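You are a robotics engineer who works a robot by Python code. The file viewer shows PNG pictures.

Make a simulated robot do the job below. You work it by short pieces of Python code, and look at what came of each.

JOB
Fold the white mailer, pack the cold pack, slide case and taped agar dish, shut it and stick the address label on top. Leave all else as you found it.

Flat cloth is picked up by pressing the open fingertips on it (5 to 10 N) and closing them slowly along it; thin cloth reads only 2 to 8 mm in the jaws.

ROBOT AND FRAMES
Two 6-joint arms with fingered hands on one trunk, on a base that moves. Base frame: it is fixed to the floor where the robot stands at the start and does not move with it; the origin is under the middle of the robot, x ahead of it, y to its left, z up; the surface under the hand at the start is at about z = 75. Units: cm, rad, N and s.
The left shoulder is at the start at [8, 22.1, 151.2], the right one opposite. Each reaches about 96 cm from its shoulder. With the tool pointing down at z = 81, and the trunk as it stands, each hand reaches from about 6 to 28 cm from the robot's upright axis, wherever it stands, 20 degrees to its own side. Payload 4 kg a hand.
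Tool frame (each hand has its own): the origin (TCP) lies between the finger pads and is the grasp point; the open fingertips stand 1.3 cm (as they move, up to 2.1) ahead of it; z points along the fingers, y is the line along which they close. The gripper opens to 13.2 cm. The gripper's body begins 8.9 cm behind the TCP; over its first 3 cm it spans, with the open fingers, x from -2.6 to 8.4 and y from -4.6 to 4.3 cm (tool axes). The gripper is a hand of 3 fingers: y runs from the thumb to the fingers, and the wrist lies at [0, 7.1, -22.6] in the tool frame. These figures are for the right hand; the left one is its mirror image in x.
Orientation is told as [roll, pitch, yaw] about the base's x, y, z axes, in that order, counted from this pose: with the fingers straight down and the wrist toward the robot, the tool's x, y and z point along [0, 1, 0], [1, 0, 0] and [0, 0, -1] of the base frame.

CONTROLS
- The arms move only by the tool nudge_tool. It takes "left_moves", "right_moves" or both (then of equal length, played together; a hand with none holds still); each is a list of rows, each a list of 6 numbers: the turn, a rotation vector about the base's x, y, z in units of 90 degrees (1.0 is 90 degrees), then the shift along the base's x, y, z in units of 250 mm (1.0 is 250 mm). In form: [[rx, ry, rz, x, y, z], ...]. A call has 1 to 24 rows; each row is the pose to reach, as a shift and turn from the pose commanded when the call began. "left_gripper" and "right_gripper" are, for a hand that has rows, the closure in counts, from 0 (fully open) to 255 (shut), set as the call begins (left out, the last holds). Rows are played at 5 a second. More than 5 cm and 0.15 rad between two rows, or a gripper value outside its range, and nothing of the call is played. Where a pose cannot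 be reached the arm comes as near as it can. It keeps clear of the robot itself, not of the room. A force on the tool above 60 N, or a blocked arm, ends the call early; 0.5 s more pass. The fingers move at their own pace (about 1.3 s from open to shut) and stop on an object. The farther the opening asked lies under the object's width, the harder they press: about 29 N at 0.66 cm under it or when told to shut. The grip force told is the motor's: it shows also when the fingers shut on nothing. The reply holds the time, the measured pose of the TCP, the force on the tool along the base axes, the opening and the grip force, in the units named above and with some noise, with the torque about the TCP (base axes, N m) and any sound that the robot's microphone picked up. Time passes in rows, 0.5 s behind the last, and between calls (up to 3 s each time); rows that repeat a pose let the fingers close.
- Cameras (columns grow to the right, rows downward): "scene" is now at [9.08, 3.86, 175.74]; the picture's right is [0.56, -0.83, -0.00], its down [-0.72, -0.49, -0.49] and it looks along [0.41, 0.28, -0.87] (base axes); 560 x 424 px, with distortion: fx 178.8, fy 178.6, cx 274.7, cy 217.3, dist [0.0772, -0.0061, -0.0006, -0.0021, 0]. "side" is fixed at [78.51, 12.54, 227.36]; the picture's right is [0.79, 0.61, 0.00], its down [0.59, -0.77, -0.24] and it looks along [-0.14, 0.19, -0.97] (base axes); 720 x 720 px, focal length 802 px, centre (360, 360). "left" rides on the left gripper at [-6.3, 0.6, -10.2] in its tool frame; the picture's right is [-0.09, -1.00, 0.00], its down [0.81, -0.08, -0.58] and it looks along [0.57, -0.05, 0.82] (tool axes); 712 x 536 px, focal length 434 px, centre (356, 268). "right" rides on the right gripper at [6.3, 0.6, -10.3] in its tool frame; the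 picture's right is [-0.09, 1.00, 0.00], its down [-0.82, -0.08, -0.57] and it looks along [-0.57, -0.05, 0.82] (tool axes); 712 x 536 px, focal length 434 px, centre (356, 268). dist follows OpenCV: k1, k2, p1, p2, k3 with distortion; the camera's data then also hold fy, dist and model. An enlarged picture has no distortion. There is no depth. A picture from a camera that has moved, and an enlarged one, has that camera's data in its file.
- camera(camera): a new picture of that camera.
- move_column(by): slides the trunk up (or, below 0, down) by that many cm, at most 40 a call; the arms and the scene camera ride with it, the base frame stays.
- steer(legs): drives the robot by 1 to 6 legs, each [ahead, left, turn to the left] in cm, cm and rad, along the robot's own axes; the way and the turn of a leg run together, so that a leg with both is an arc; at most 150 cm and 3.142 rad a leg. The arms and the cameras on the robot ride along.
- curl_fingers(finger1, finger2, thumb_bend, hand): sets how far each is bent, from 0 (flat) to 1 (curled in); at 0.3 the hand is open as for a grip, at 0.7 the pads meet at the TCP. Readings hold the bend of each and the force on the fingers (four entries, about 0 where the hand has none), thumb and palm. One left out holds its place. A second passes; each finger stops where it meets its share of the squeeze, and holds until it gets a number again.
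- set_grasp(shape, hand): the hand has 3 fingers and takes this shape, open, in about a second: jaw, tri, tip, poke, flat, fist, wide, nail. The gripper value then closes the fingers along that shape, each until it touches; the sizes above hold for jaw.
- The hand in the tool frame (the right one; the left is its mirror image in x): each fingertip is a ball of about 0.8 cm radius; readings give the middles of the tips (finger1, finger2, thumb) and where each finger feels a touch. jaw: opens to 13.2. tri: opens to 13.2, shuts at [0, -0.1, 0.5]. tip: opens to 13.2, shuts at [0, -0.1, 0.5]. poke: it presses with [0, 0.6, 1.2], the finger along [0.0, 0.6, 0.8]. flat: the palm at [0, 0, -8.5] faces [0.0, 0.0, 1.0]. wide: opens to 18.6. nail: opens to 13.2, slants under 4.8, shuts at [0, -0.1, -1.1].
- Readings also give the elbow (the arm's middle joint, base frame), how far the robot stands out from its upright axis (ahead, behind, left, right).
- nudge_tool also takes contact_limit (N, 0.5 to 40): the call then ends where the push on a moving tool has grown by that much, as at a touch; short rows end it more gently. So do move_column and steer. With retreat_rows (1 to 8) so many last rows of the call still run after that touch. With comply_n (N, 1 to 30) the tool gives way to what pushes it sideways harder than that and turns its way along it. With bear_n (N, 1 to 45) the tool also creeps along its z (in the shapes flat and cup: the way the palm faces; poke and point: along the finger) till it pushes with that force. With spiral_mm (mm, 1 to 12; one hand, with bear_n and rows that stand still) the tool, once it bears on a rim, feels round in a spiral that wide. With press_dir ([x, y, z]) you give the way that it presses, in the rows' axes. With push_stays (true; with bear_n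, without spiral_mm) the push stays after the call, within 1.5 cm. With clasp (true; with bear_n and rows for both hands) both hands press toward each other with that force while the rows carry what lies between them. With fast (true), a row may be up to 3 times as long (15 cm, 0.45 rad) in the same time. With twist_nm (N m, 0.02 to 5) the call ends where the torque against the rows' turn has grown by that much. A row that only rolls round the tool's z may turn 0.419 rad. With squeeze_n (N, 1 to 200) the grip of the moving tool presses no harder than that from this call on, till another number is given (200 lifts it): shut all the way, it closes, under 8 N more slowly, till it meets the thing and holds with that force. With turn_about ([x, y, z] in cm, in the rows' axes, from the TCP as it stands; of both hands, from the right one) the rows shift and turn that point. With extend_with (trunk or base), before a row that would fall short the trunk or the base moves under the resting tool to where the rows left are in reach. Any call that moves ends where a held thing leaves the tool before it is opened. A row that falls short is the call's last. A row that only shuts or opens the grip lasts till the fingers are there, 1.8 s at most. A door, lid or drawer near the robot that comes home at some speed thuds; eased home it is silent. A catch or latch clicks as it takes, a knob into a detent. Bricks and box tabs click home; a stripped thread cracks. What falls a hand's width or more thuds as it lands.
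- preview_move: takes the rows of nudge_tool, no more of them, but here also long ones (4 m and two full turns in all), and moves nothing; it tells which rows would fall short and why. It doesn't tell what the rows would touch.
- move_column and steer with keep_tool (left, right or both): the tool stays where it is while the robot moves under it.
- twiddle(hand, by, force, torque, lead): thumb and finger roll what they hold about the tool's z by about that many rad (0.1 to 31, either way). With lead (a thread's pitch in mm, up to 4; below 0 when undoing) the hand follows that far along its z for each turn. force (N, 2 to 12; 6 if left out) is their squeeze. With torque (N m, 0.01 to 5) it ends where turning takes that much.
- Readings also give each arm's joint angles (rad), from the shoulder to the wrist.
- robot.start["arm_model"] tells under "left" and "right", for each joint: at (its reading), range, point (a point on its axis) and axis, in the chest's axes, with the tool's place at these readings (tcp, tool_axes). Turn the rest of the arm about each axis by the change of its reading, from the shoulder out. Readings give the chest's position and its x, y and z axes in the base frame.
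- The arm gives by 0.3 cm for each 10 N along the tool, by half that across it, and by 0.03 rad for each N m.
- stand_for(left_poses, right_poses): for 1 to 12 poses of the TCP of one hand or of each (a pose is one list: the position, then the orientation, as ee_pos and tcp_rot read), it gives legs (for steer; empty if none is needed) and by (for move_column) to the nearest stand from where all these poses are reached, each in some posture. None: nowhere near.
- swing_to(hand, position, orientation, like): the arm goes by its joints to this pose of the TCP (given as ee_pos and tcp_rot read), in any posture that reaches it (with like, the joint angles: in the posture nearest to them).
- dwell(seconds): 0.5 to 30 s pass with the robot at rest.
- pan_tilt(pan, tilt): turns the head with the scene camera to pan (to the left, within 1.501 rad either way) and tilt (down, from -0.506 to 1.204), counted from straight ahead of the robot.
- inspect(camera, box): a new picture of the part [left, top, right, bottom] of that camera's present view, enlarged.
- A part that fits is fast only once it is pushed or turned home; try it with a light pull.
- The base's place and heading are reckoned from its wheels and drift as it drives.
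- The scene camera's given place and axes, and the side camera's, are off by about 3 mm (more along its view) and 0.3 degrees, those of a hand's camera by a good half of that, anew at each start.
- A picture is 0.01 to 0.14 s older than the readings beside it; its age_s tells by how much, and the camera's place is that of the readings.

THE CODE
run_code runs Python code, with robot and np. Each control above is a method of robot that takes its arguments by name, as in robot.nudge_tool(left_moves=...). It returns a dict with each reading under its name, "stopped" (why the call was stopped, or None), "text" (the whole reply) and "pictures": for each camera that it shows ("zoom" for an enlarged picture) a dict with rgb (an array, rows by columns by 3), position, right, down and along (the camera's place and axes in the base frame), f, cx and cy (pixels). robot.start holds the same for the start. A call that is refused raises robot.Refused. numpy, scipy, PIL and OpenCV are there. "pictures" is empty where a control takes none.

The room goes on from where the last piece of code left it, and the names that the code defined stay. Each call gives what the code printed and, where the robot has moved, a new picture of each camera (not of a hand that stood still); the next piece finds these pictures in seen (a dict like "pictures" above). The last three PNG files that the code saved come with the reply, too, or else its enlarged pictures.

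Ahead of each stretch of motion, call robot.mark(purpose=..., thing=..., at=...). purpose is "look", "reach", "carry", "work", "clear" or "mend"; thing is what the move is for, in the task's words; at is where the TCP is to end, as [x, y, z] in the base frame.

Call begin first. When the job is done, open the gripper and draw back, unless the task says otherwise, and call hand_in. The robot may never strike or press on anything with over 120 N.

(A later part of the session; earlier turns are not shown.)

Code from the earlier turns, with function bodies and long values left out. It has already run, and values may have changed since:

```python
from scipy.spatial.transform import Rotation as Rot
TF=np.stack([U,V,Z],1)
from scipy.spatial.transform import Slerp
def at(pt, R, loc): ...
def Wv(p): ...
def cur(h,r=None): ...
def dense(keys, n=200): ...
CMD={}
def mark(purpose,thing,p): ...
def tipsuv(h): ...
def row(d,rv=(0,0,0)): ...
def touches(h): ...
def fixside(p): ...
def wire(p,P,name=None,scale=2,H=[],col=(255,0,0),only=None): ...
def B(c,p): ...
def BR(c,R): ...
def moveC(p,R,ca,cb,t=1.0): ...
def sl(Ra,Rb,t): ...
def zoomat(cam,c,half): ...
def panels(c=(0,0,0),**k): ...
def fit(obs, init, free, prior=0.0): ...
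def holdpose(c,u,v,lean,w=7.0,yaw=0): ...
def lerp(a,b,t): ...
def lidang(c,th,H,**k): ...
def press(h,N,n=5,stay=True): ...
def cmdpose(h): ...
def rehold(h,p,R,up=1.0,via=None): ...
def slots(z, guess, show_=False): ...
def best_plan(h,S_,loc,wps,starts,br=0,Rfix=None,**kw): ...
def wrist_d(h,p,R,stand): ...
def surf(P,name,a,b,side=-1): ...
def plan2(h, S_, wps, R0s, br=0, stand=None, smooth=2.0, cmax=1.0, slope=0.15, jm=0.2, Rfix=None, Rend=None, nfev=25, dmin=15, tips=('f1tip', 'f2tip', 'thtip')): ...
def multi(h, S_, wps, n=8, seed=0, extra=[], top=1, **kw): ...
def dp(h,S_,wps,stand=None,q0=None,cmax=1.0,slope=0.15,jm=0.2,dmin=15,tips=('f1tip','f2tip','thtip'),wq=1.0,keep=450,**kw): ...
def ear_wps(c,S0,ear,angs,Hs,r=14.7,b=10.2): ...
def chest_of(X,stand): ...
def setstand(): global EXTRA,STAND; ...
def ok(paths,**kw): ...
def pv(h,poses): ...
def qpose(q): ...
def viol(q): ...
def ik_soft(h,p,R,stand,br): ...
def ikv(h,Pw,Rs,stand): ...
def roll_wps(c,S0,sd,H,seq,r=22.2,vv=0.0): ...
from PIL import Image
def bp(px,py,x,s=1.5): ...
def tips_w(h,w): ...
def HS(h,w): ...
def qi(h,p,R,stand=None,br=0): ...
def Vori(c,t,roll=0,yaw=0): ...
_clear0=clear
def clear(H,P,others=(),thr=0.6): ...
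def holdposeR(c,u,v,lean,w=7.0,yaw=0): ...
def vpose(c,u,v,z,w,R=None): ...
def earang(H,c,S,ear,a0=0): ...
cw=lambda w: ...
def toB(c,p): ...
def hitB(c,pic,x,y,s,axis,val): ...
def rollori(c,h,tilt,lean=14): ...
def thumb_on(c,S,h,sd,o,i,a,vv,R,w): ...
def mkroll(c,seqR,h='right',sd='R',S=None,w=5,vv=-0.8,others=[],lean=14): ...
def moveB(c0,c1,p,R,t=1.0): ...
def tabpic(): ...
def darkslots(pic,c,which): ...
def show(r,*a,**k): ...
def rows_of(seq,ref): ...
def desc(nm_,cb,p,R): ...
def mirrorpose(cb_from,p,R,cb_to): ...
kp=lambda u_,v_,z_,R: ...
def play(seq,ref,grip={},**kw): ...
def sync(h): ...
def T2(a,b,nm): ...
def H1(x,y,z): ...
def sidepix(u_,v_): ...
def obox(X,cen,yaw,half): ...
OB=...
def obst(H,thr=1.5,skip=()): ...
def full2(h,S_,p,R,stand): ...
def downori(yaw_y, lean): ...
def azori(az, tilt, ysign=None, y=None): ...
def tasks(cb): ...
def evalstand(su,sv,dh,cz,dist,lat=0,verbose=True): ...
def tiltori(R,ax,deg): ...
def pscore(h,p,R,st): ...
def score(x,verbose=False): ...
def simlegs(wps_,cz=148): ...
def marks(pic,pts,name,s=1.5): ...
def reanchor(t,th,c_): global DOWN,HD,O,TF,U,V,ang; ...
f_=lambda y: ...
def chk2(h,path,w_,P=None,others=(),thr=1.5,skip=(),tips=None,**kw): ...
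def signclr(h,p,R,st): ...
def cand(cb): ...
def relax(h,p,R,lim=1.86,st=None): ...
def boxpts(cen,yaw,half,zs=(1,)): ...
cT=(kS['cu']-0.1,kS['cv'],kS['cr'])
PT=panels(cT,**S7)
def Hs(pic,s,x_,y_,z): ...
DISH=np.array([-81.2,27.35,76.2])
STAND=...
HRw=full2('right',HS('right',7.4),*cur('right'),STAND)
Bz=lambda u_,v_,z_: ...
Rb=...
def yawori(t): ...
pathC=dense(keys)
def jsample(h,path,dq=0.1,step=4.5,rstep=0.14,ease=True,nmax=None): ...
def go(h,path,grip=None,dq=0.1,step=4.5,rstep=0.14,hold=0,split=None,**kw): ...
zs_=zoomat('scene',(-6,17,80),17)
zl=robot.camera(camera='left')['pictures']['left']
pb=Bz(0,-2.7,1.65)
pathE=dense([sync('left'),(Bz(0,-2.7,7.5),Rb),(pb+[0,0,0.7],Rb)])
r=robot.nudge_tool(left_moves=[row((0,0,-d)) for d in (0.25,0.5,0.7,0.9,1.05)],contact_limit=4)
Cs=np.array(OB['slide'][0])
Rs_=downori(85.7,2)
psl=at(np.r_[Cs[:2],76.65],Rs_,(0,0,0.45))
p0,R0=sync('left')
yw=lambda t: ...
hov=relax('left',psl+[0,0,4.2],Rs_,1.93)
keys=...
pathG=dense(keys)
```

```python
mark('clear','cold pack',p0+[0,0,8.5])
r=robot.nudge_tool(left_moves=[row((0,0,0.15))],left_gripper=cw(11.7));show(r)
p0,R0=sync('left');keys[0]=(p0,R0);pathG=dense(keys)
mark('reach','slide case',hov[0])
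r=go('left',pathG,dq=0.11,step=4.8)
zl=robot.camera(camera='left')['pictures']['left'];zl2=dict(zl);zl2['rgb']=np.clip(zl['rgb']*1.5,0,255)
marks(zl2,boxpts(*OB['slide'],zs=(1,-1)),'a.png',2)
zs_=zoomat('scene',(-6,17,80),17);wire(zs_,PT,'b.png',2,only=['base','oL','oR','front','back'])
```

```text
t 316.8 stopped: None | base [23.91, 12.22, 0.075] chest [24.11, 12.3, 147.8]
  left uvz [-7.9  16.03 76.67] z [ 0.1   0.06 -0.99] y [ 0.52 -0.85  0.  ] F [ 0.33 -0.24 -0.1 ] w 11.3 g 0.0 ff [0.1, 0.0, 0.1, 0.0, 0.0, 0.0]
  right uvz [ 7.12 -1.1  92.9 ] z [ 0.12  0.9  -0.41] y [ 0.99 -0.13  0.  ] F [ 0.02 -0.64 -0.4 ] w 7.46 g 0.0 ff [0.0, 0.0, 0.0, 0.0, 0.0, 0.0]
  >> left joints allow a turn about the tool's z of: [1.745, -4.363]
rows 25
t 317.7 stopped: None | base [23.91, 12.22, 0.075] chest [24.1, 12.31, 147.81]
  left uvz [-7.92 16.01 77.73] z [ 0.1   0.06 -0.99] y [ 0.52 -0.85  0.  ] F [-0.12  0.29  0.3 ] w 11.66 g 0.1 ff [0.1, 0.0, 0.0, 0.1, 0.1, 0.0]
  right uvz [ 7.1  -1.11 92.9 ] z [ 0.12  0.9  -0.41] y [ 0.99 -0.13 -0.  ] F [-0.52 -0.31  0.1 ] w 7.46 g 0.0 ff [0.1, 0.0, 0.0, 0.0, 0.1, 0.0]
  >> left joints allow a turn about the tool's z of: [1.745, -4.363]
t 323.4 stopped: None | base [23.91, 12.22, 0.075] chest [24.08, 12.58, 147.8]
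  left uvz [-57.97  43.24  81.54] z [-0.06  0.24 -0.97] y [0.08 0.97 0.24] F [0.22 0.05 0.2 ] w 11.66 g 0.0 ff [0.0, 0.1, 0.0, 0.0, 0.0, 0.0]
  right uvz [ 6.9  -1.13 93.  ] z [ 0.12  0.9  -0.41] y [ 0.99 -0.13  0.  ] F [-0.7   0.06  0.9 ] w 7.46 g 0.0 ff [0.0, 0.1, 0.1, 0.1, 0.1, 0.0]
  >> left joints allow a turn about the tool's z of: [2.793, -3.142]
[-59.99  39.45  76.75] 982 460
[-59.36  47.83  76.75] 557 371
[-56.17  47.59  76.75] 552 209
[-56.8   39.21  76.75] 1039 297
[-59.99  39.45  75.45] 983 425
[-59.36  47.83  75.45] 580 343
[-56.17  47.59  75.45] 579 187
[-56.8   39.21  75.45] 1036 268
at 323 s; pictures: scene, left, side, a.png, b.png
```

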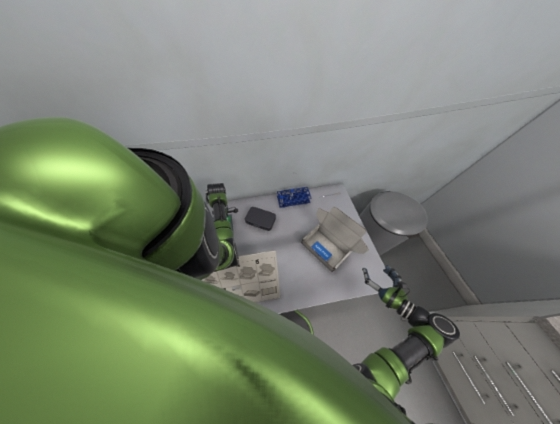

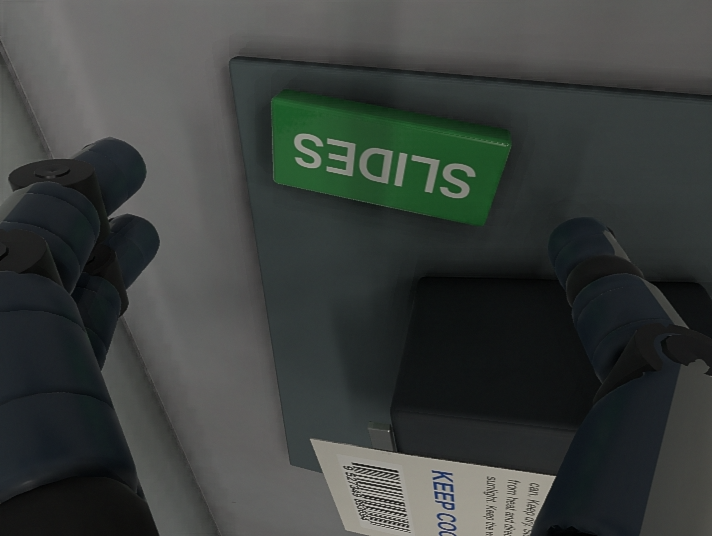

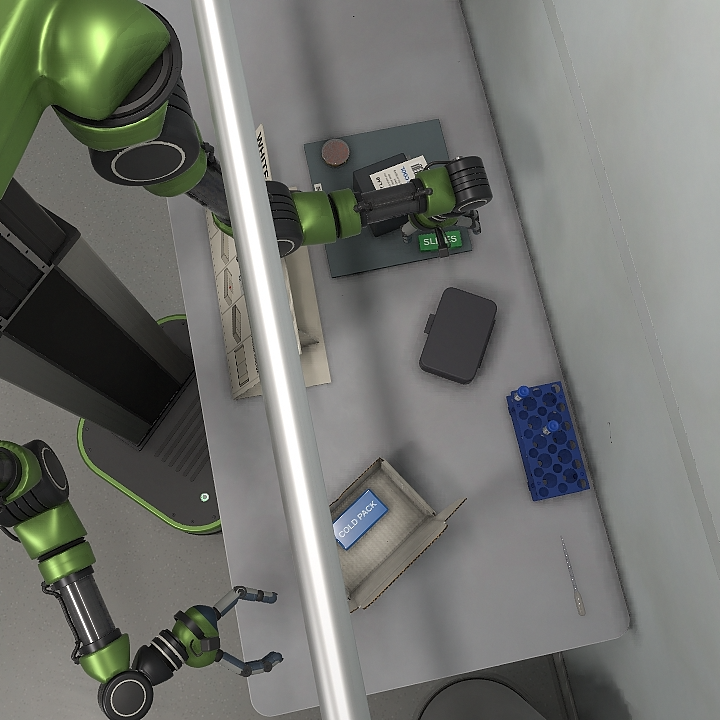

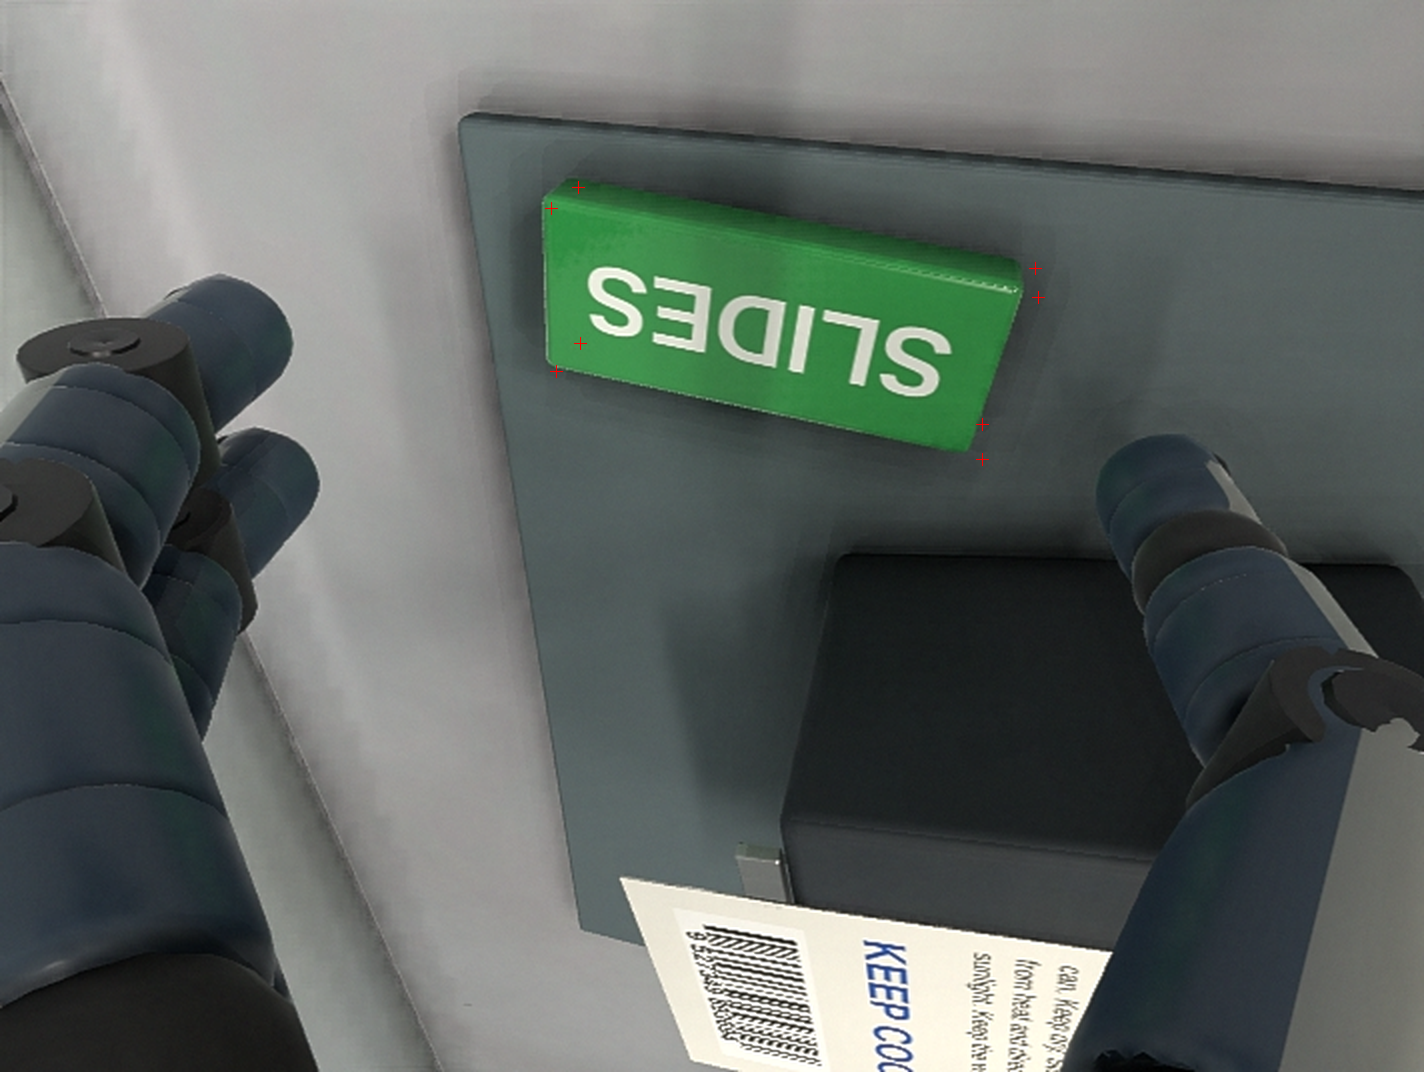

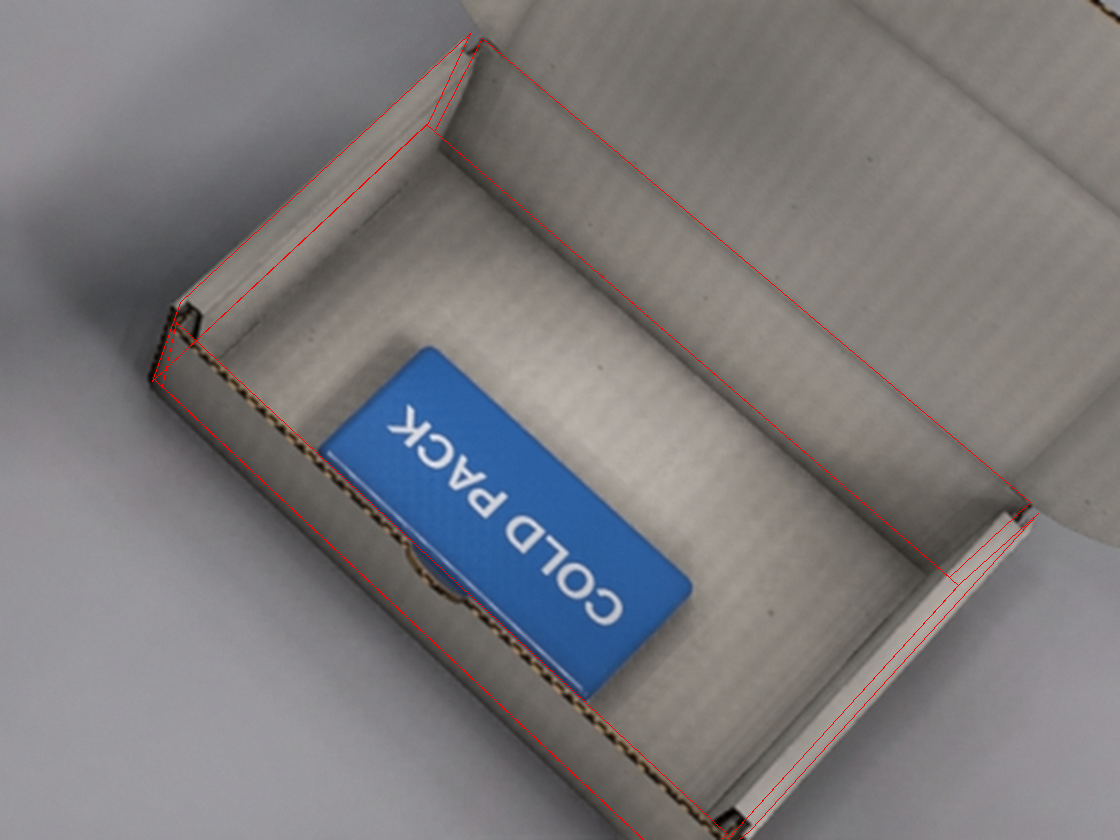

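```python
ZLAB3=zl
q=np.array([Hs(zl,2,*q,76.8) for q in ((542,198),(1023,291),(971,454),(547,365))]);print(q)
Cs=q.mean(0);d=(q[0]+q[3]-q[1]-q[2])/2;az=np.degrees(np.arctan2(d[1],d[0]));print(Cs,az,np.linalg.norm(d))
OB['slide']=((Cs[0],Cs[1],76.2),az-90,(1.6,4.15,0.6))
Rs_=downori(az,2);psl=at(np.r_[Cs[:2],76.55],Rs_,(0,0,0.45))
pathD=dense([sync('left'),relax('left',psl+[0,0,2.6],Rs_,1.95),(psl+[0,0,1.3],Rs_),(psl+[0,0,0.6],Rs_)])
chk2('left',pathD,10.6,thr=1.2,step=0.7)
mark('reach','slide case',psl)
r=go('left',pathD,grip=cw(10.6),dq=0.055,step=1.0)
if not r['stopped']:
    r=robot.nudge_tool(left_moves=[row((0,0,-d)) for d in (0.2,0.4,0.6,0.75)],contact_limit=4);show(r);touches('left');print(tipsuv('left'))
zl=robot.camera(camera='left')['pictures']['left'];zl2=dict(zl);zl2['rgb']=np.clip(zl['rgb']*1.5,0,255)
marks(zl2,boxpts(*OB['slide']),'a.png',1.5)
```

```text
[[-55.99  47.73  76.8 ]
 [-56.71  39.48  76.8 ]
 [-59.87  39.68  76.8 ]
 [-59.23  48.    76.8 ]]
[-57.95  43.72  76.8 ] 85.29443865214608 8.311201059196762
left n 7 margin 0.06 Dmax 69.4 maxdq 0.13 {'f1tip-mat': (0.6, 6), 'f2tip-mat': (0.7, 6), 'thtip-mat': (0.7, 6)}
rows 11
t 326.0 stopped: None | base [23.91, 12.22, 0.075] chest [24.11, 12.61, 147.8]
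  left uvz [-57.99  43.93  77.48] z [-0.03  0.   -1.  ] y [ 0.08  1.   -0.  ] F [ 0.01 -0.78 -0.2 ] w 10.87 g 0.1 ff [0.0, 0.1, 0.0, 0.0, 0.1, 0.1]
  right uvz [ 6.89 -1.11 93.02] z [ 0.12  0.9  -0.41] y [ 0.99 -0.13  0.  ] F [ 0.28 -0.02 -0.2 ] w 7.46 g 0.1 ff [0.0, 0.0, 0.0, 0.0, 0.0, 0.0]
  >> left joints allow a turn about the tool's z of: [2.793, -3.142]
t 327.5 stopped: stopped in row 4 (left hand): the force on the tool changed by as much as was asked; the commanded pose now lies on the row's line, as far along as the tool got | base [23.91, 12.22, 0.075] chest [24.2, 12.56, 147.74]
  left uvz [-57.92  44.17  77.12] z [-0.03 -0.   -1.  ] y [ 0.08  1.   -0.  ] F [0.89 5.6  3.2 ] w 9.04 g 12.0 ff [3.7, 3.0, 0.0, 0.1, 4.5, 0.1]
  right uvz [ 6.91 -1.08 93.  ] z [ 0.12  0.9  -0.41] y [ 0.99 -0.13  0.  ] F [ 0.   0.  -0.8] w 7.46 g 0.1 ff [0.0, 0.1, 0.0, 0.0, 0.1, 0.1]
  >> left joints allow a turn about the tool's z of: [2.793, -3.142]
  >> stopped in row 4 (left hand): the force on the tool changed by as much as was asked; the commanded pose now lies on the row's line, as far along as the tool got
   touch left [-1.64  5.69  1.38] rel [-0.42  0.18  0.68] 0.82 at [-55.87  49.71  75.67]
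   touch left [0.75 5.57 1.42] rel [-0.48  0.23  0.91] 1.05 at [-58.26  49.79  75.71]
   touch left [-0.46 -5.4   1.5 ] rel [-0.44 -0.55  1.07] 1.28 at [-57.96  38.75  75.62]
[[-56.28  49.56  76.36]
 [-58.72  49.6   76.64]
 [-58.32  39.34  76.7 ]]
[-59.88  39.72  76.8 ] 749 426
[-59.2   47.99  76.8 ] 344 397
[-56.01  47.73  76.8 ] 329 248
[-56.69  39.46  76.8 ] 800 288
at 327 s; pictures: scene, left, side, a.png
```

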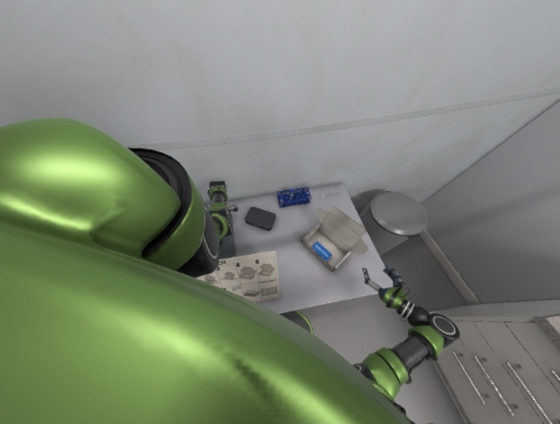

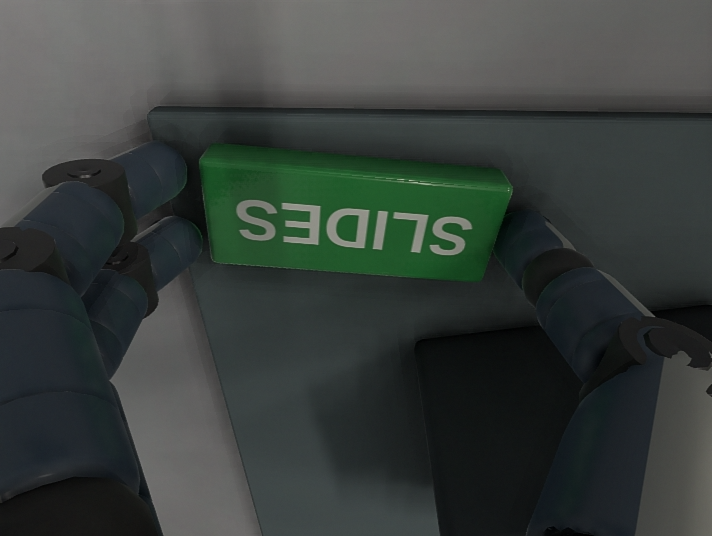

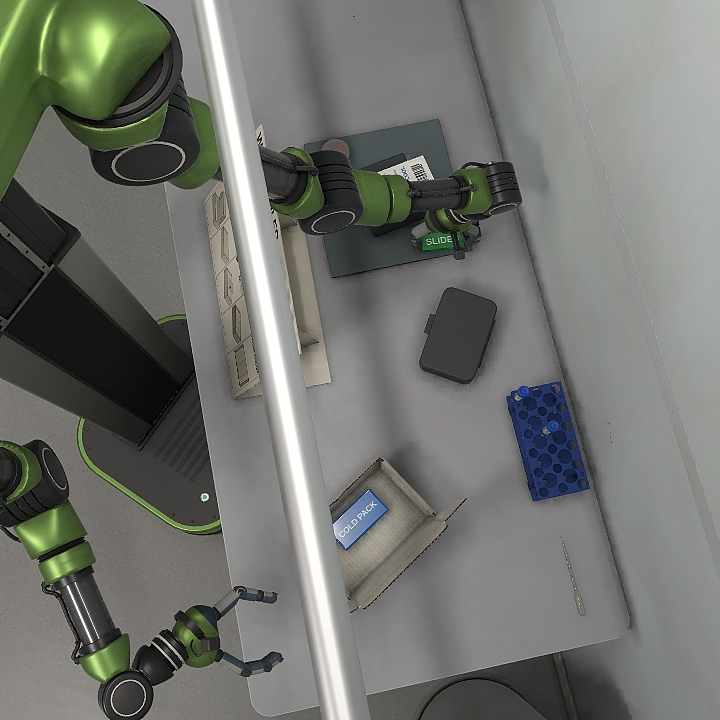

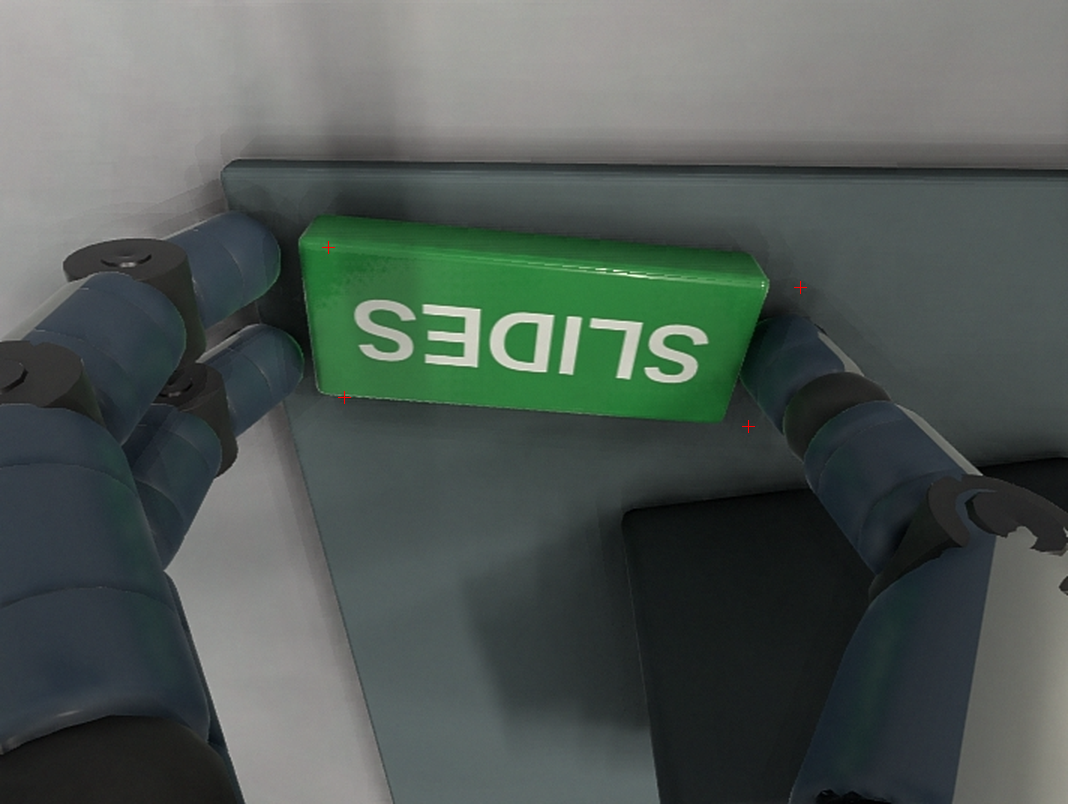

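```python
r=robot.nudge_tool(left_moves=[row((0,0.1,0.2))]*4,left_gripper=255,squeeze_n=10);show(r);touches('left');print(tipsuv('left'))
zl=robot.camera(camera='left')['pictures']['left'];Image.fromarray(np.clip(zl['rgb']*1.5,0,255).astype(np.uint8)).resize((1068,804),Image.LANCZOS).save('a.png')
```

```text
t 328.8 stopped: None | base [23.91, 12.22, 0.075] chest [24.19, 12.56, 147.75]
  left uvz [-57.96  44.21  77.14] z [-0.03  0.   -1.  ] y [ 0.08  1.   -0.  ] F [-0.21  5.2   0.  ] w 8.45 g 9.8 ff [5.6, 4.6, 0.0, 0.0, 5.5, 0.0]
  right uvz [ 6.88 -1.1  93.01] z [ 0.12  0.9  -0.41] y [ 0.99 -0.13  0.  ] F [0.21 0.83 0.3 ] w 7.46 g 0.1 ff [0.0, 0.0, 0.0, 0.0, 0.0, 0.0]
  >> left joints allow a turn about the tool's z of: [2.793, -3.142]
   touch left [-1.58  5.77  1.35] rel [-0.36  0.35  0.68] 0.85 at [-55.96  49.83  75.73]
   touch left [1.05 4.38 0.54] rel [-0.18 -0.57 -0.02] 0.6 at [-58.66  48.66  76.63]
   touch left [-0.01 -4.22  0.53] rel [0.   0.52 0.07] 0.52 at [-58.32  40.    76.61]
[[-56.32  49.51  76.43]
 [-58.8   49.24  76.61]
 [-58.36  39.48  76.68]]
at 329 s; pictures: scene, left, side, a.png
```

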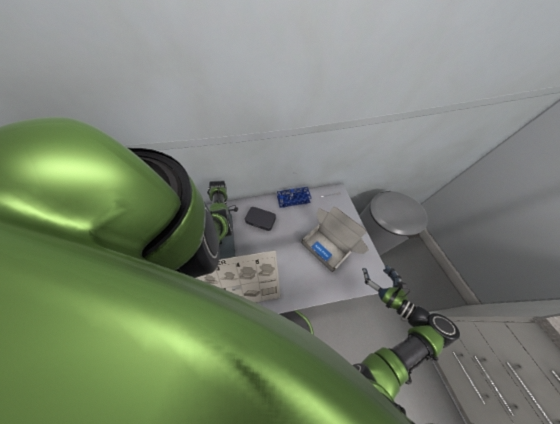

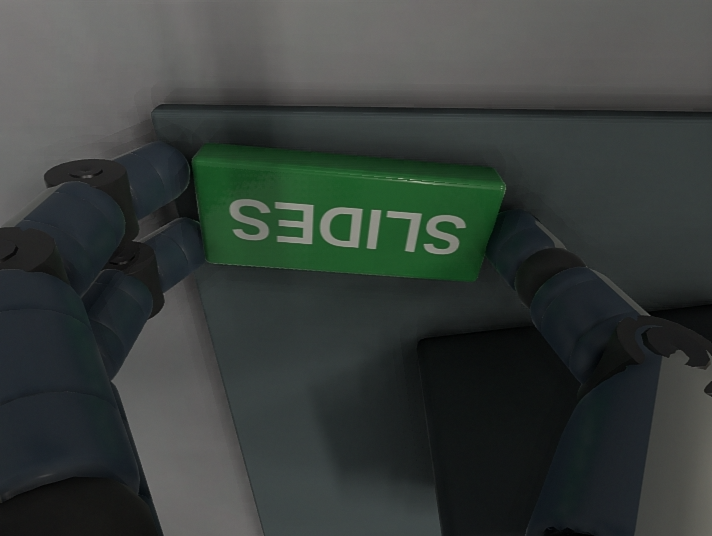

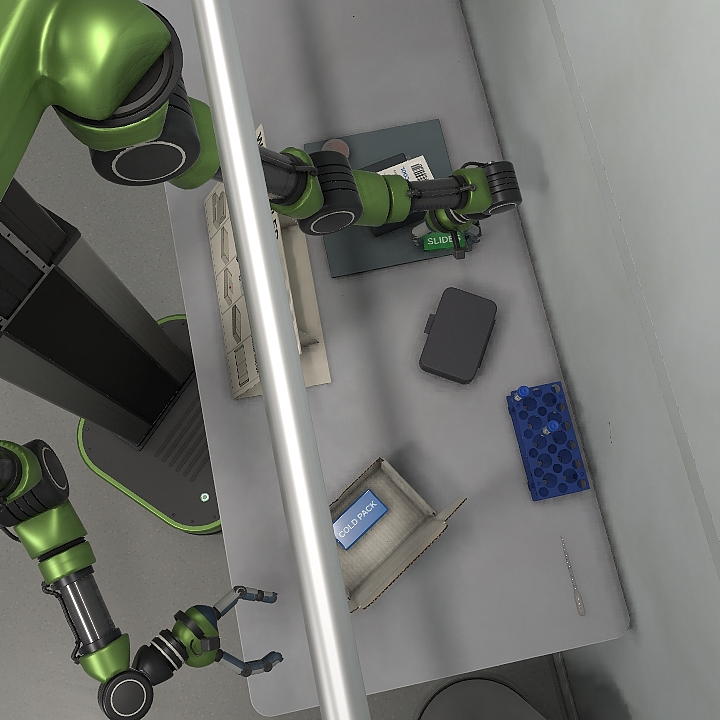

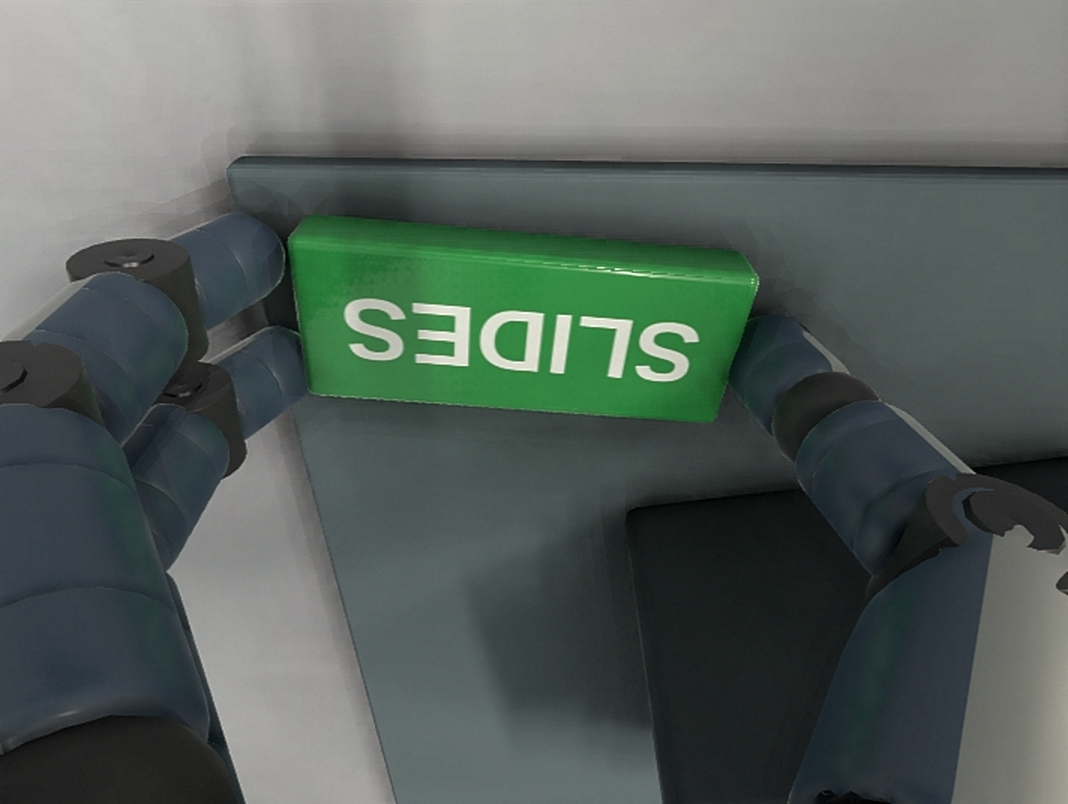

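```python
mark('carry','slide case',cur('left')[0]+[0,0,1.3])
r=robot.nudge_tool(left_moves=[row((0,0,d)) for d in (0.3,0.6,0.9,1.2)]);show(r);touches('left');print(tipsuv('left'))
zl=robot.camera(camera='left')['pictures']['left'];Image.fromarray(np.clip(zl['rgb']*1.5,0,255).astype(np.uint8)).resize((1068,804),Image.LANCZOS).save('a.png')
p0,R0=sync('left');OB.pop('slide',None)
Rb=downori(cT[2],2);pb=Bz(-0.1,-2.6,1.65+1.5)
yw=lambda t:downori(az+(cT[2]-az)*t,2)
keys=[(p0,R0),relax('left',p0+[0.3,0,3.5],R0,1.9),relax('left',p0+[3,-0.5,8],yw(0.04),1.88),relax('left',(-44,41.5,89.5),yw(0.22)),relax('left',(-27,34,90),yw(0.58)),relax('left',Bz(-5,-3.5,13.5),yw(0.92)),(Bz(-0.3,-2.6,10.0),Rb)]
pathC=dense(keys)
chk2('left',pathC,8.3,PT,[HRw],3.5);print(ok({'left':pathC}),len(jsample('left',pathC,0.11,4.8)))
```

```text
t 330.0 stopped: None | base [23.91, 12.22, 0.075] chest [24.11, 12.56, 147.79]
  left uvz [-58.    44.17  78.33] z [-0.03 -0.   -1.  ] y [ 0.08  1.   -0.  ] F [-0.38 -0.32 -1.2 ] w 7.94 g 9.8 ff [4.1, 5.5, 0.0, 0.0, 9.6, 0.1]
  right uvz [ 6.89 -1.12 93.02] z [ 0.12  0.9  -0.41] y [ 0.99 -0.13  0.  ] F [0.09 0.21 1.3 ] w 7.46 g 0.1 ff [0.0, 0.0, 0.1, 0.0, 0.1, 0.0]
  >> left joints allow a turn about the tool's z of: [2.793, -3.142]
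   touch left [-1.22  4.29  0.47] rel [-0.07 -0.59 -0.03] 0.59 at [-56.45  48.35  77.81]
   touch left [1.2  4.34 0.56] rel [-0.05 -0.53  0.06] 0.54 at [-58.86  48.6   77.8 ]
   touch left [-0.03 -4.11  0.4 ] rel [-0.02  0.57 -0.01] 0.57 at [-58.32  40.07  77.94]
[[-56.47  48.94  77.78]
 [-58.86  49.13  77.86]
 [-58.39  39.51  77.93]]
left n 23 margin 0.08 Dmax 67.4 maxdq 0.25 {'th-block': (3.4, 0), 'f1-mat': (3.1, 0), 'f1tip-mat': (2.2, 0), 'f2-mat': (3.2, 0), 'f2tip-mat': (2.3, 0), 'th-mat': (2.4, 0), 'thtip-mat': (1.6, 0), 'arm-sign': (3.0, 3)}
True 27
at 330 s; pictures: scene, left, side, a.png
```

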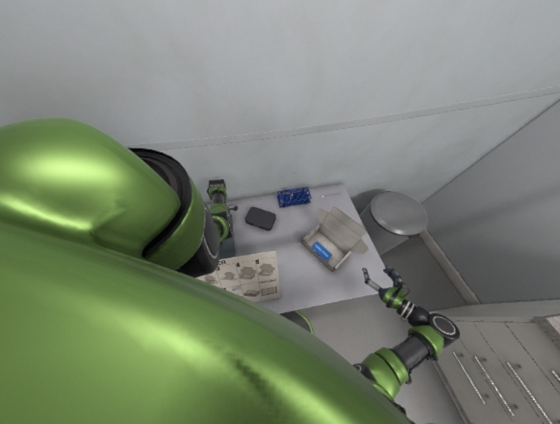

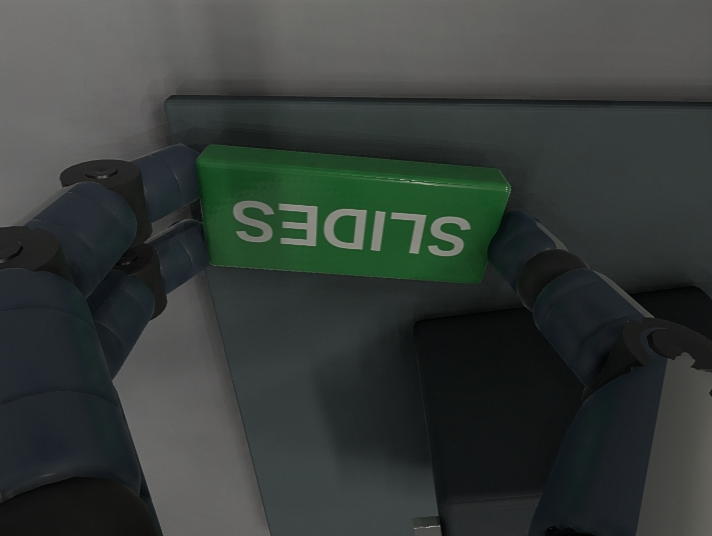

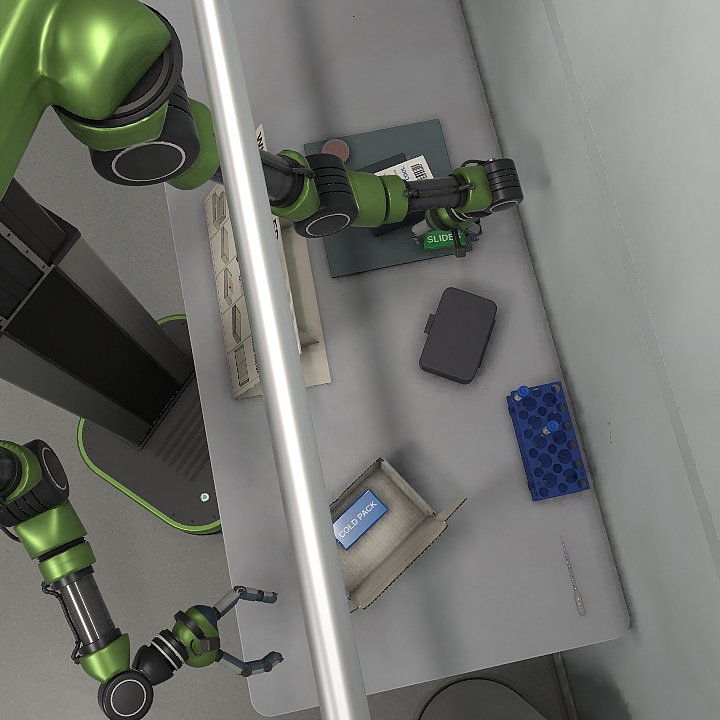

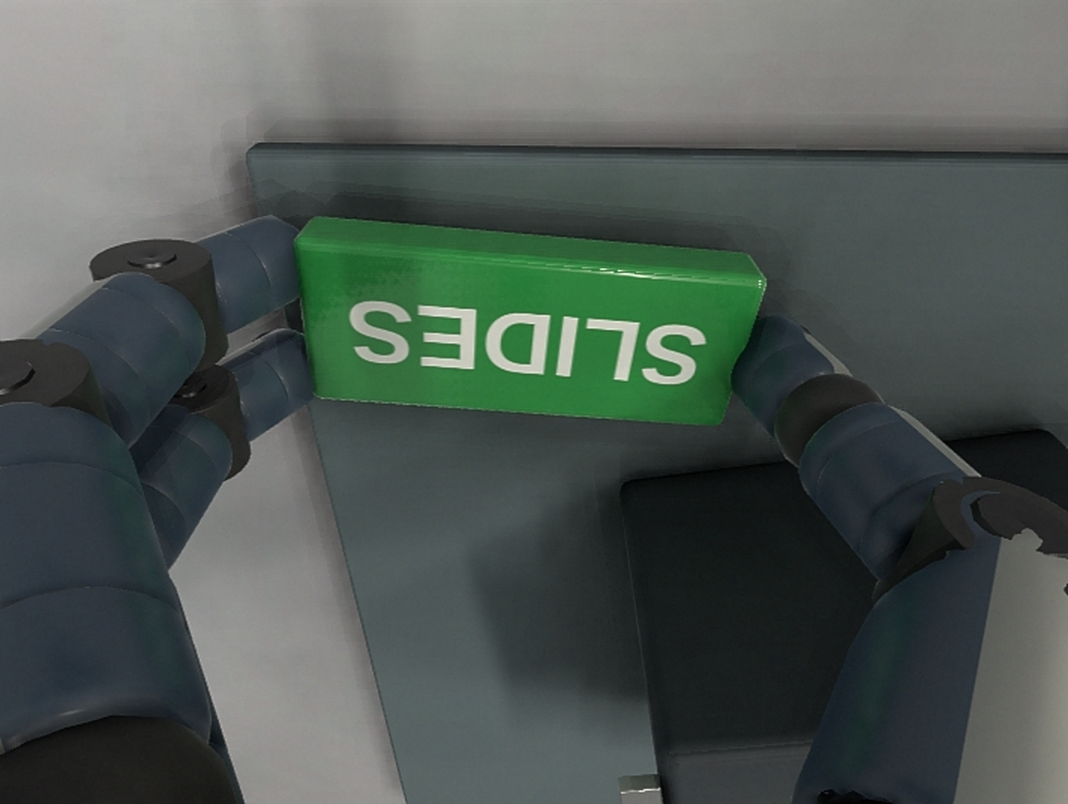

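```python
pb=Bz(-0.1,-2.6,2.95)
mark('carry','slide case',pb)
r=go('left',pathC,dq=0.125,step=4.85)
if not r['stopped']:
    r=go('left',dense([CMD['left'],(Bz(-0.1,-2.6,7.5),Rb),(pb+[0,0,0.6],Rb)]),dq=0.05,step=1.5)
    r=robot.nudge_tool(left_moves=[row((0,0,-d)) for d in (0.25,0.45,0.6,0.75)],contact_limit=4);show(r);touches('left');print([toB(cT,t) for t in tipsuv('left')])
```

```text
rows 26
t 331.0 stopped: None | base [23.91, 12.22, 0.075] chest [24.11, 12.56, 147.79]
  left uvz [-58.09  44.01  78.95] z [-0.04  0.08 -1.  ] y [0.08 0.99 0.08] F [ 0.14 -0.01 -1.3 ] w 7.94 g 9.8 ff [4.2, 5.5, 0.0, 0.0, 9.7, 0.0]
  right uvz [ 6.9  -1.12 93.01] z [ 0.12  0.9  -0.41] y [ 0.99 -0.13  0.  ] F [-0.35  0.1   0.3 ] w 7.46 g 0.0 ff [0.1, 0.1, 0.1, 0.0, 0.1, 0.0]
  >> left joints allow a turn about the tool's z of: [2.793, -3.142]
t 337.1 stopped: None | base [23.91, 12.22, 0.075] chest [24.09, 12.41, 147.76]
  left uvz [-7.99 16.01 85.48] z [ 0.04  0.02 -1.  ] y [ 0.52 -0.85  0.  ] F [-0.3   0.66 -0.2 ] w 7.91 g 10.3 ff [4.1, 5.5, 0.1, 0.0, 9.5, 0.1]
  right uvz [ 6.92 -1.16 92.96] z [ 0.12  0.9  -0.41] y [ 0.99 -0.13  0.  ] F [-0.63 -0.8  -0.1 ] w 7.46 g 0.0 ff [0.0, 0.0, 0.0, 0.0, 0.0, 0.0]
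  >> left joints allow a turn about the tool's z of: [1.571, -0.524]
rows 7
t 339.0 stopped: None | base [23.91, 12.22, 0.075] chest [24.11, 12.39, 147.76]
  left uvz [-7.78 15.79 78.83] z [ 0.03  0.02 -1.  ] y [ 0.53 -0.85  0.  ] F [ 0.61 -0.4  -0.3 ] w 7.91 g 10.0 ff [4.0, 5.5, 0.1, 0.0, 9.5, 0.0]
  right uvz [ 6.94 -1.16 92.95] z [ 0.12  0.9  -0.41] y [ 0.99 -0.13 -0.  ] F [-0.35 -0.82 -0.3 ] w 7.46 g 0.1 ff [0.0, 0.0, 0.1, 0.0, 0.1, 0.1]
  >> left joints allow a turn about the tool's z of: [1.571, -4.363]
t 340.1 stopped: None | base [23.91, 12.22, 0.075] chest [24.09, 12.39, 147.76]
  left uvz [-7.7  15.68 78.14] z [ 0.03  0.01 -1.  ] y [ 0.53 -0.85  0.01] F [-0.16 -1.05  1.6 ] w 7.9 g 9.7 ff [6.2, 5.4, 0.0, 0.1, 9.7, 0.1]
  right uvz [ 6.92 -1.18 92.97] z [ 0.12  0.9  -0.41] y [ 0.99 -0.13 -0.  ] F [0.18 1.33 0.3 ] w 7.46 g 0.0 ff [0.0, 0.0, 0.1, 0.1, 0.1, 0.0]
  >> left joints allow a turn about the tool's z of: [1.571, -4.363]
   touch left [-1.33  4.62  0.84] rel [-0.18 -0.26  0.34] 0.46 at [-6.38 11.06 77.28]
   touch left [1.12 4.32 0.52] rel [-0.13 -0.55  0.02] 0.57 at [-4.46 12.59 77.69]
   touch left [-0.02 -4.14  0.41] rel [-0.01  0.54  0.  ] 0.54 at [-9.88 19.19 77.7 ]
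[array([ 5.1 , -3.75,  2.38]), array([ 5.09, -1.35,  2.46]), array([-4.46, -2.62,  2.45])]
at 340 s; pictures: scene, left, side
```

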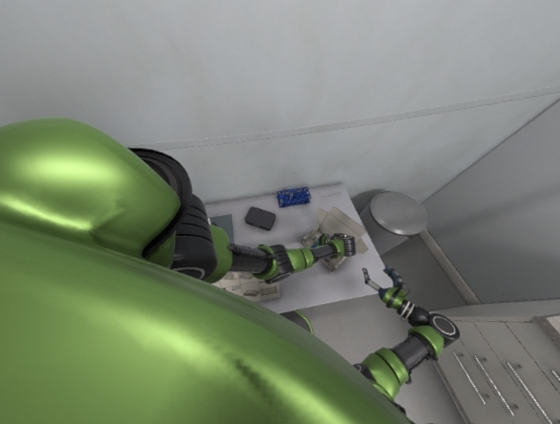

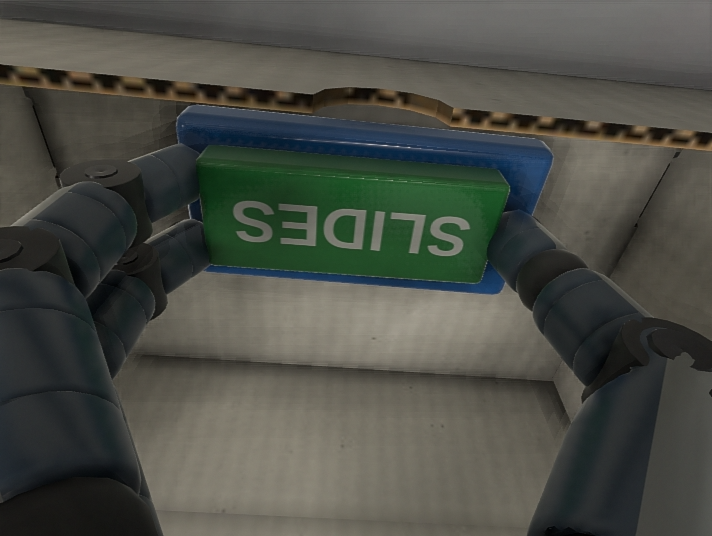

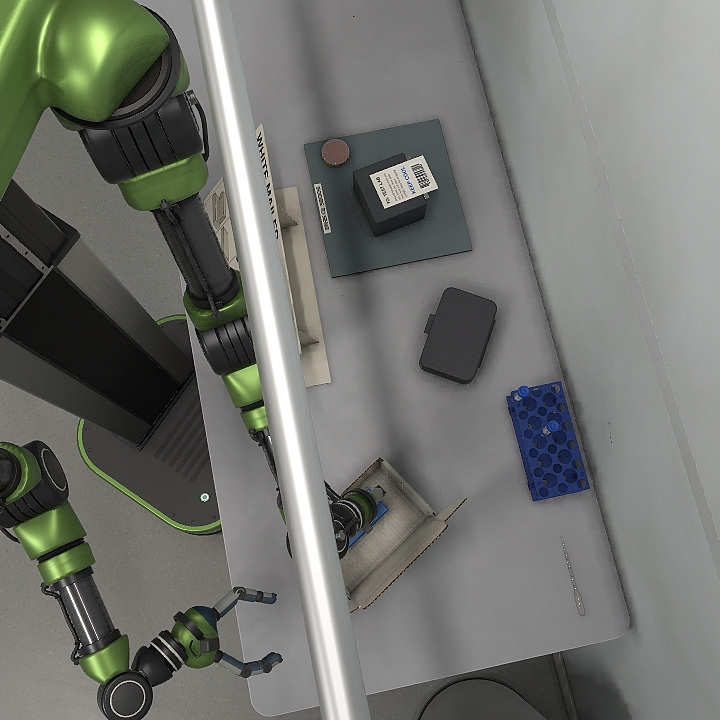

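```python
for lean in (6,9):
  for du,dy in ((0,0),(-1.3,0),(-1.3,-10),(-1.3,-18)):
    R=downori(cT[2]+dy,lean);p=at(Bz(du,3.2,1.0),R,(0,0,0.45))
    print('box',lean,du,dy,ik_soft('left',Wv(p),R,STAND,0)[1].round(1),qi('left',p,R),{k_:v for k_,v in _clear0(full2('left',HS('left',7.2),p,R,STAND),PT,[HRw],1.3).items() if 'base' not in k_ and 'table' not in k_})
for a_ in (60,80,100,120,140,160,180):
    R=downori(a_,7);p=at(np.r_[DISH[:2],76.7],R,(0,0,0.45))
    print('src',a_,qi('left',p,R),'up2.5 q6 %.2f'%ik_soft('left',Wv(p+[0,0,2.5]),R,STAND,0)[0][5],round(signclr('left',p,R,STAND),1),{k_:v for k_,v in obst(full2('left',HS('left',8.5),p,R,STAND),2.5).items() if 'mat' not in k_ and 'dish' not in k_})
```

```text
box 6 0 0 71.9 q [-0.56  0.66  0.35 -0.72 -1.28 -0.88] m 0.05 D 72 wd 53 {'palm-lid': 1.2}
box 6 -1.3 0 71.6 q [-0.54  0.61  0.44 -0.72 -1.3  -0.93] m 0.14 D 72 wd 53 {'palm-lid': 1.2}
box 6 -1.3 -10 70.7 q [-0.54  0.52  0.61 -0.76 -1.25 -1.1 ] m 0.31 D 71 wd 51 {'palm-lid': 1.0}
box 6 -1.3 -18 70.0 q [-0.53  0.46  0.7  -0.77 -1.18 -1.23] m 0.40 D 70 wd 50 {'th-back': 1.3, 'thtip-back': 1.3, 'palm-lid': 1.0}
box 9 0 0 71.2 q [-0.57  0.56  0.53 -0.73 -1.31 -0.89] m 0.23 D 71 wd 52 {}
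box 9 -1.3 0 70.9 q [-0.55  0.53  0.58 -0.74 -1.31 -0.92] m 0.28 D 71 wd 51 {}
box 9 -1.3 -10 69.9 q [-0.54  0.46  0.7  -0.77 -1.24 -1.08] m 0.40 D 70 wd 50 {}
box 9 -1.3 -18 69.2 q [-0.53  0.41  0.78 -0.78 -1.17 -1.21] m 0.48 D 69 wd 49 {'thtip-back': 1.3}
src 60 q [ 1.4   0.06  1.29 -0.67 -1.59 -1.02] m 0.42 D 62 wd 39 up2.5 q6 -1.65 0.3 {'arm-sign': 0.3, 'f1-block': 1.8}
src 80 q [ 1.42  0.13  1.2  -0.57 -1.77 -0.74] m 0.24 D 63 wd 41 up2.5 q6 -1.83 1.1 {'arm-sign': 1.6}
src 100 q [ 1.45  0.2   1.11 -0.41 -1.89 -0.45] m 0.11 D 65 wd 44 up2.5 q6 -1.97 2.1 {'arm-sign': 2.2}
src 120 q [ 1.5   0.26  1.03 -0.23 -1.96 -0.15] m 0.04 D 66 wd 45 up2.5 q6 -2.05 2.9 {}
src 140 q [ 1.55  0.3   0.98 -0.02 -1.98  0.16] m 0.02 D 67 wd 46 up2.5 q6 -2.08 3.3 {}
src 160 q [ 1.61  0.31  0.96  0.19 -1.96  0.46] m 0.05 D 67 wd 47 up2.5 q6 -2.05 3.0 {}
src 180 q [ 1.66  0.29  0.99  0.37 -1.89  0.75] m 0.12 D 67 wd 46 up2.5 q6 -1.97 2.3 {'arm-sign': 2.3, 'th-block': 1.1}
at 340 s; pictures: none, as the robot has not moved
```

```python
azD=108;Rd=downori(azD,8);pd=at(np.r_[DISH[:2],76.75],Rd,(0,0,0.45))
p0,R0=sync('left')
yw=lambda t:downori(cT[2]+(azD-cT[2])*t,2+6*t)
hov=relax('left',pd+[0,0,4.5],Rd,1.95)
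keys=[(p0,R0),(p0+[0,0,3.5],R0),(p0+[0,0,7.3],R0),relax('left',Bz(-5,-3.5,13.5),yw(0.07)),relax('left',(-28,34,91),yw(0.35)),relax('left',(-50,39,92),yw(0.63)),relax('left',(-69,35,92),yw(0.87),1.9),relax('left',pd+[1.2,1.0,11],yw(0.98),1.93),hov]
pathG=dense(keys)
for p,R in keys: print(p,(TF.T@R)[:,2],qi('left',p,R),round(signclr('left',p,R,STAND),1))
chk2('left',pathG,9.3,PT,[HRw],3.5);print(ok({'left':pathG}),len(jsample('left',pathG,0.11,4.8)))
pathD=dense([hov,relax('left',pd+[0,0,2.4],Rd,1.96),(pd+[0,0,1.0],Rd),(pd,Rd)]);print([round(signclr('left',*pathD[i],STAND),1) for i in range(0,200,25)]);chk2('left',pathD,9.3,thr=1.5,step=0.6)
```

```text
[-7.7  15.68 78.14] [ 0.03  0.01 -1.  ] q [-0.59  0.38  0.89 -0.65 -1.54 -1.08] m 0.47 D 68 wd 49 7.7
[-7.7  15.68 81.64] [ 0.03  0.01 -1.  ] q [-0.59  0.33  1.07 -0.65 -1.64 -1.16] m 0.36 D 66 wd 49 7.6
[-7.7  15.68 85.44] [ 0.03  0.01 -1.  ] q [-0.59  0.31  1.22 -0.66 -1.74 -1.23] m 0.26 D 63 wd 49 7.8
[-11.19  19.65  88.75] [ 0.09  0.05 -1.  ] q [-0.49  0.22  1.43 -0.66 -1.86 -1.19] m 0.15 D 59 wd 47 6.7
[-28  34  91] [ 0.26  0.33 -0.91] q [ 0.01 -0.04  1.81 -0.54 -1.85 -0.79] m 0.15 D 50 wd 37 4.8
[-50  39  92] [ 0.03  0.54 -0.84] q [ 0.57 -0.17  1.96 -0.42 -1.85 -0.5 ] m 0.16 D 46 wd 32 5.3
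[-69  35  92] [-0.27  0.48 -0.84] q [ 1.09 -0.18  1.97 -0.34 -1.9  -0.32] m 0.11 D 46 wd 31 5.5
[-79.94  28.37  88.2 ] [-0.36  0.28 -0.89] q [ 1.42 -0.1   1.8  -0.36 -1.92 -0.33] m 0.09 D 51 wd 35 4.0
[-81.14  27.37  81.7 ] [-0.24  0.1  -0.97] q [ 1.46  0.06  1.44 -0.35 -1.95 -0.33] m 0.06 D 59 wd 40 1.9
left n 27 margin 0.05 Dmax 66.4 maxdq 0.19 {'arm-sign': (2.1, 26), 'th-signfoot': (2.2, 26), 'thtip-dish': (3.4, 26)}
True 30
[np.float64(1.9), np.float64(1.8), np.float64(1.7), np.float64(1.8), np.float64(1.9), np.float64(2.1), np.float64(2.3), np.float64(2.5)]
left n 9 margin 0.04 Dmax 65.4 maxdq 0.07 {'f1tip-mat': (0.1, 8), 'f2tip-mat': (0.4, 8), 'thtip-mat': (0.3, 8), 'f1-mat': (1.0, 8), 'th-mat': (1.2, 8), 'f2-mat': (1.3, 8)}
at 340 s; pictures: scene, side
```

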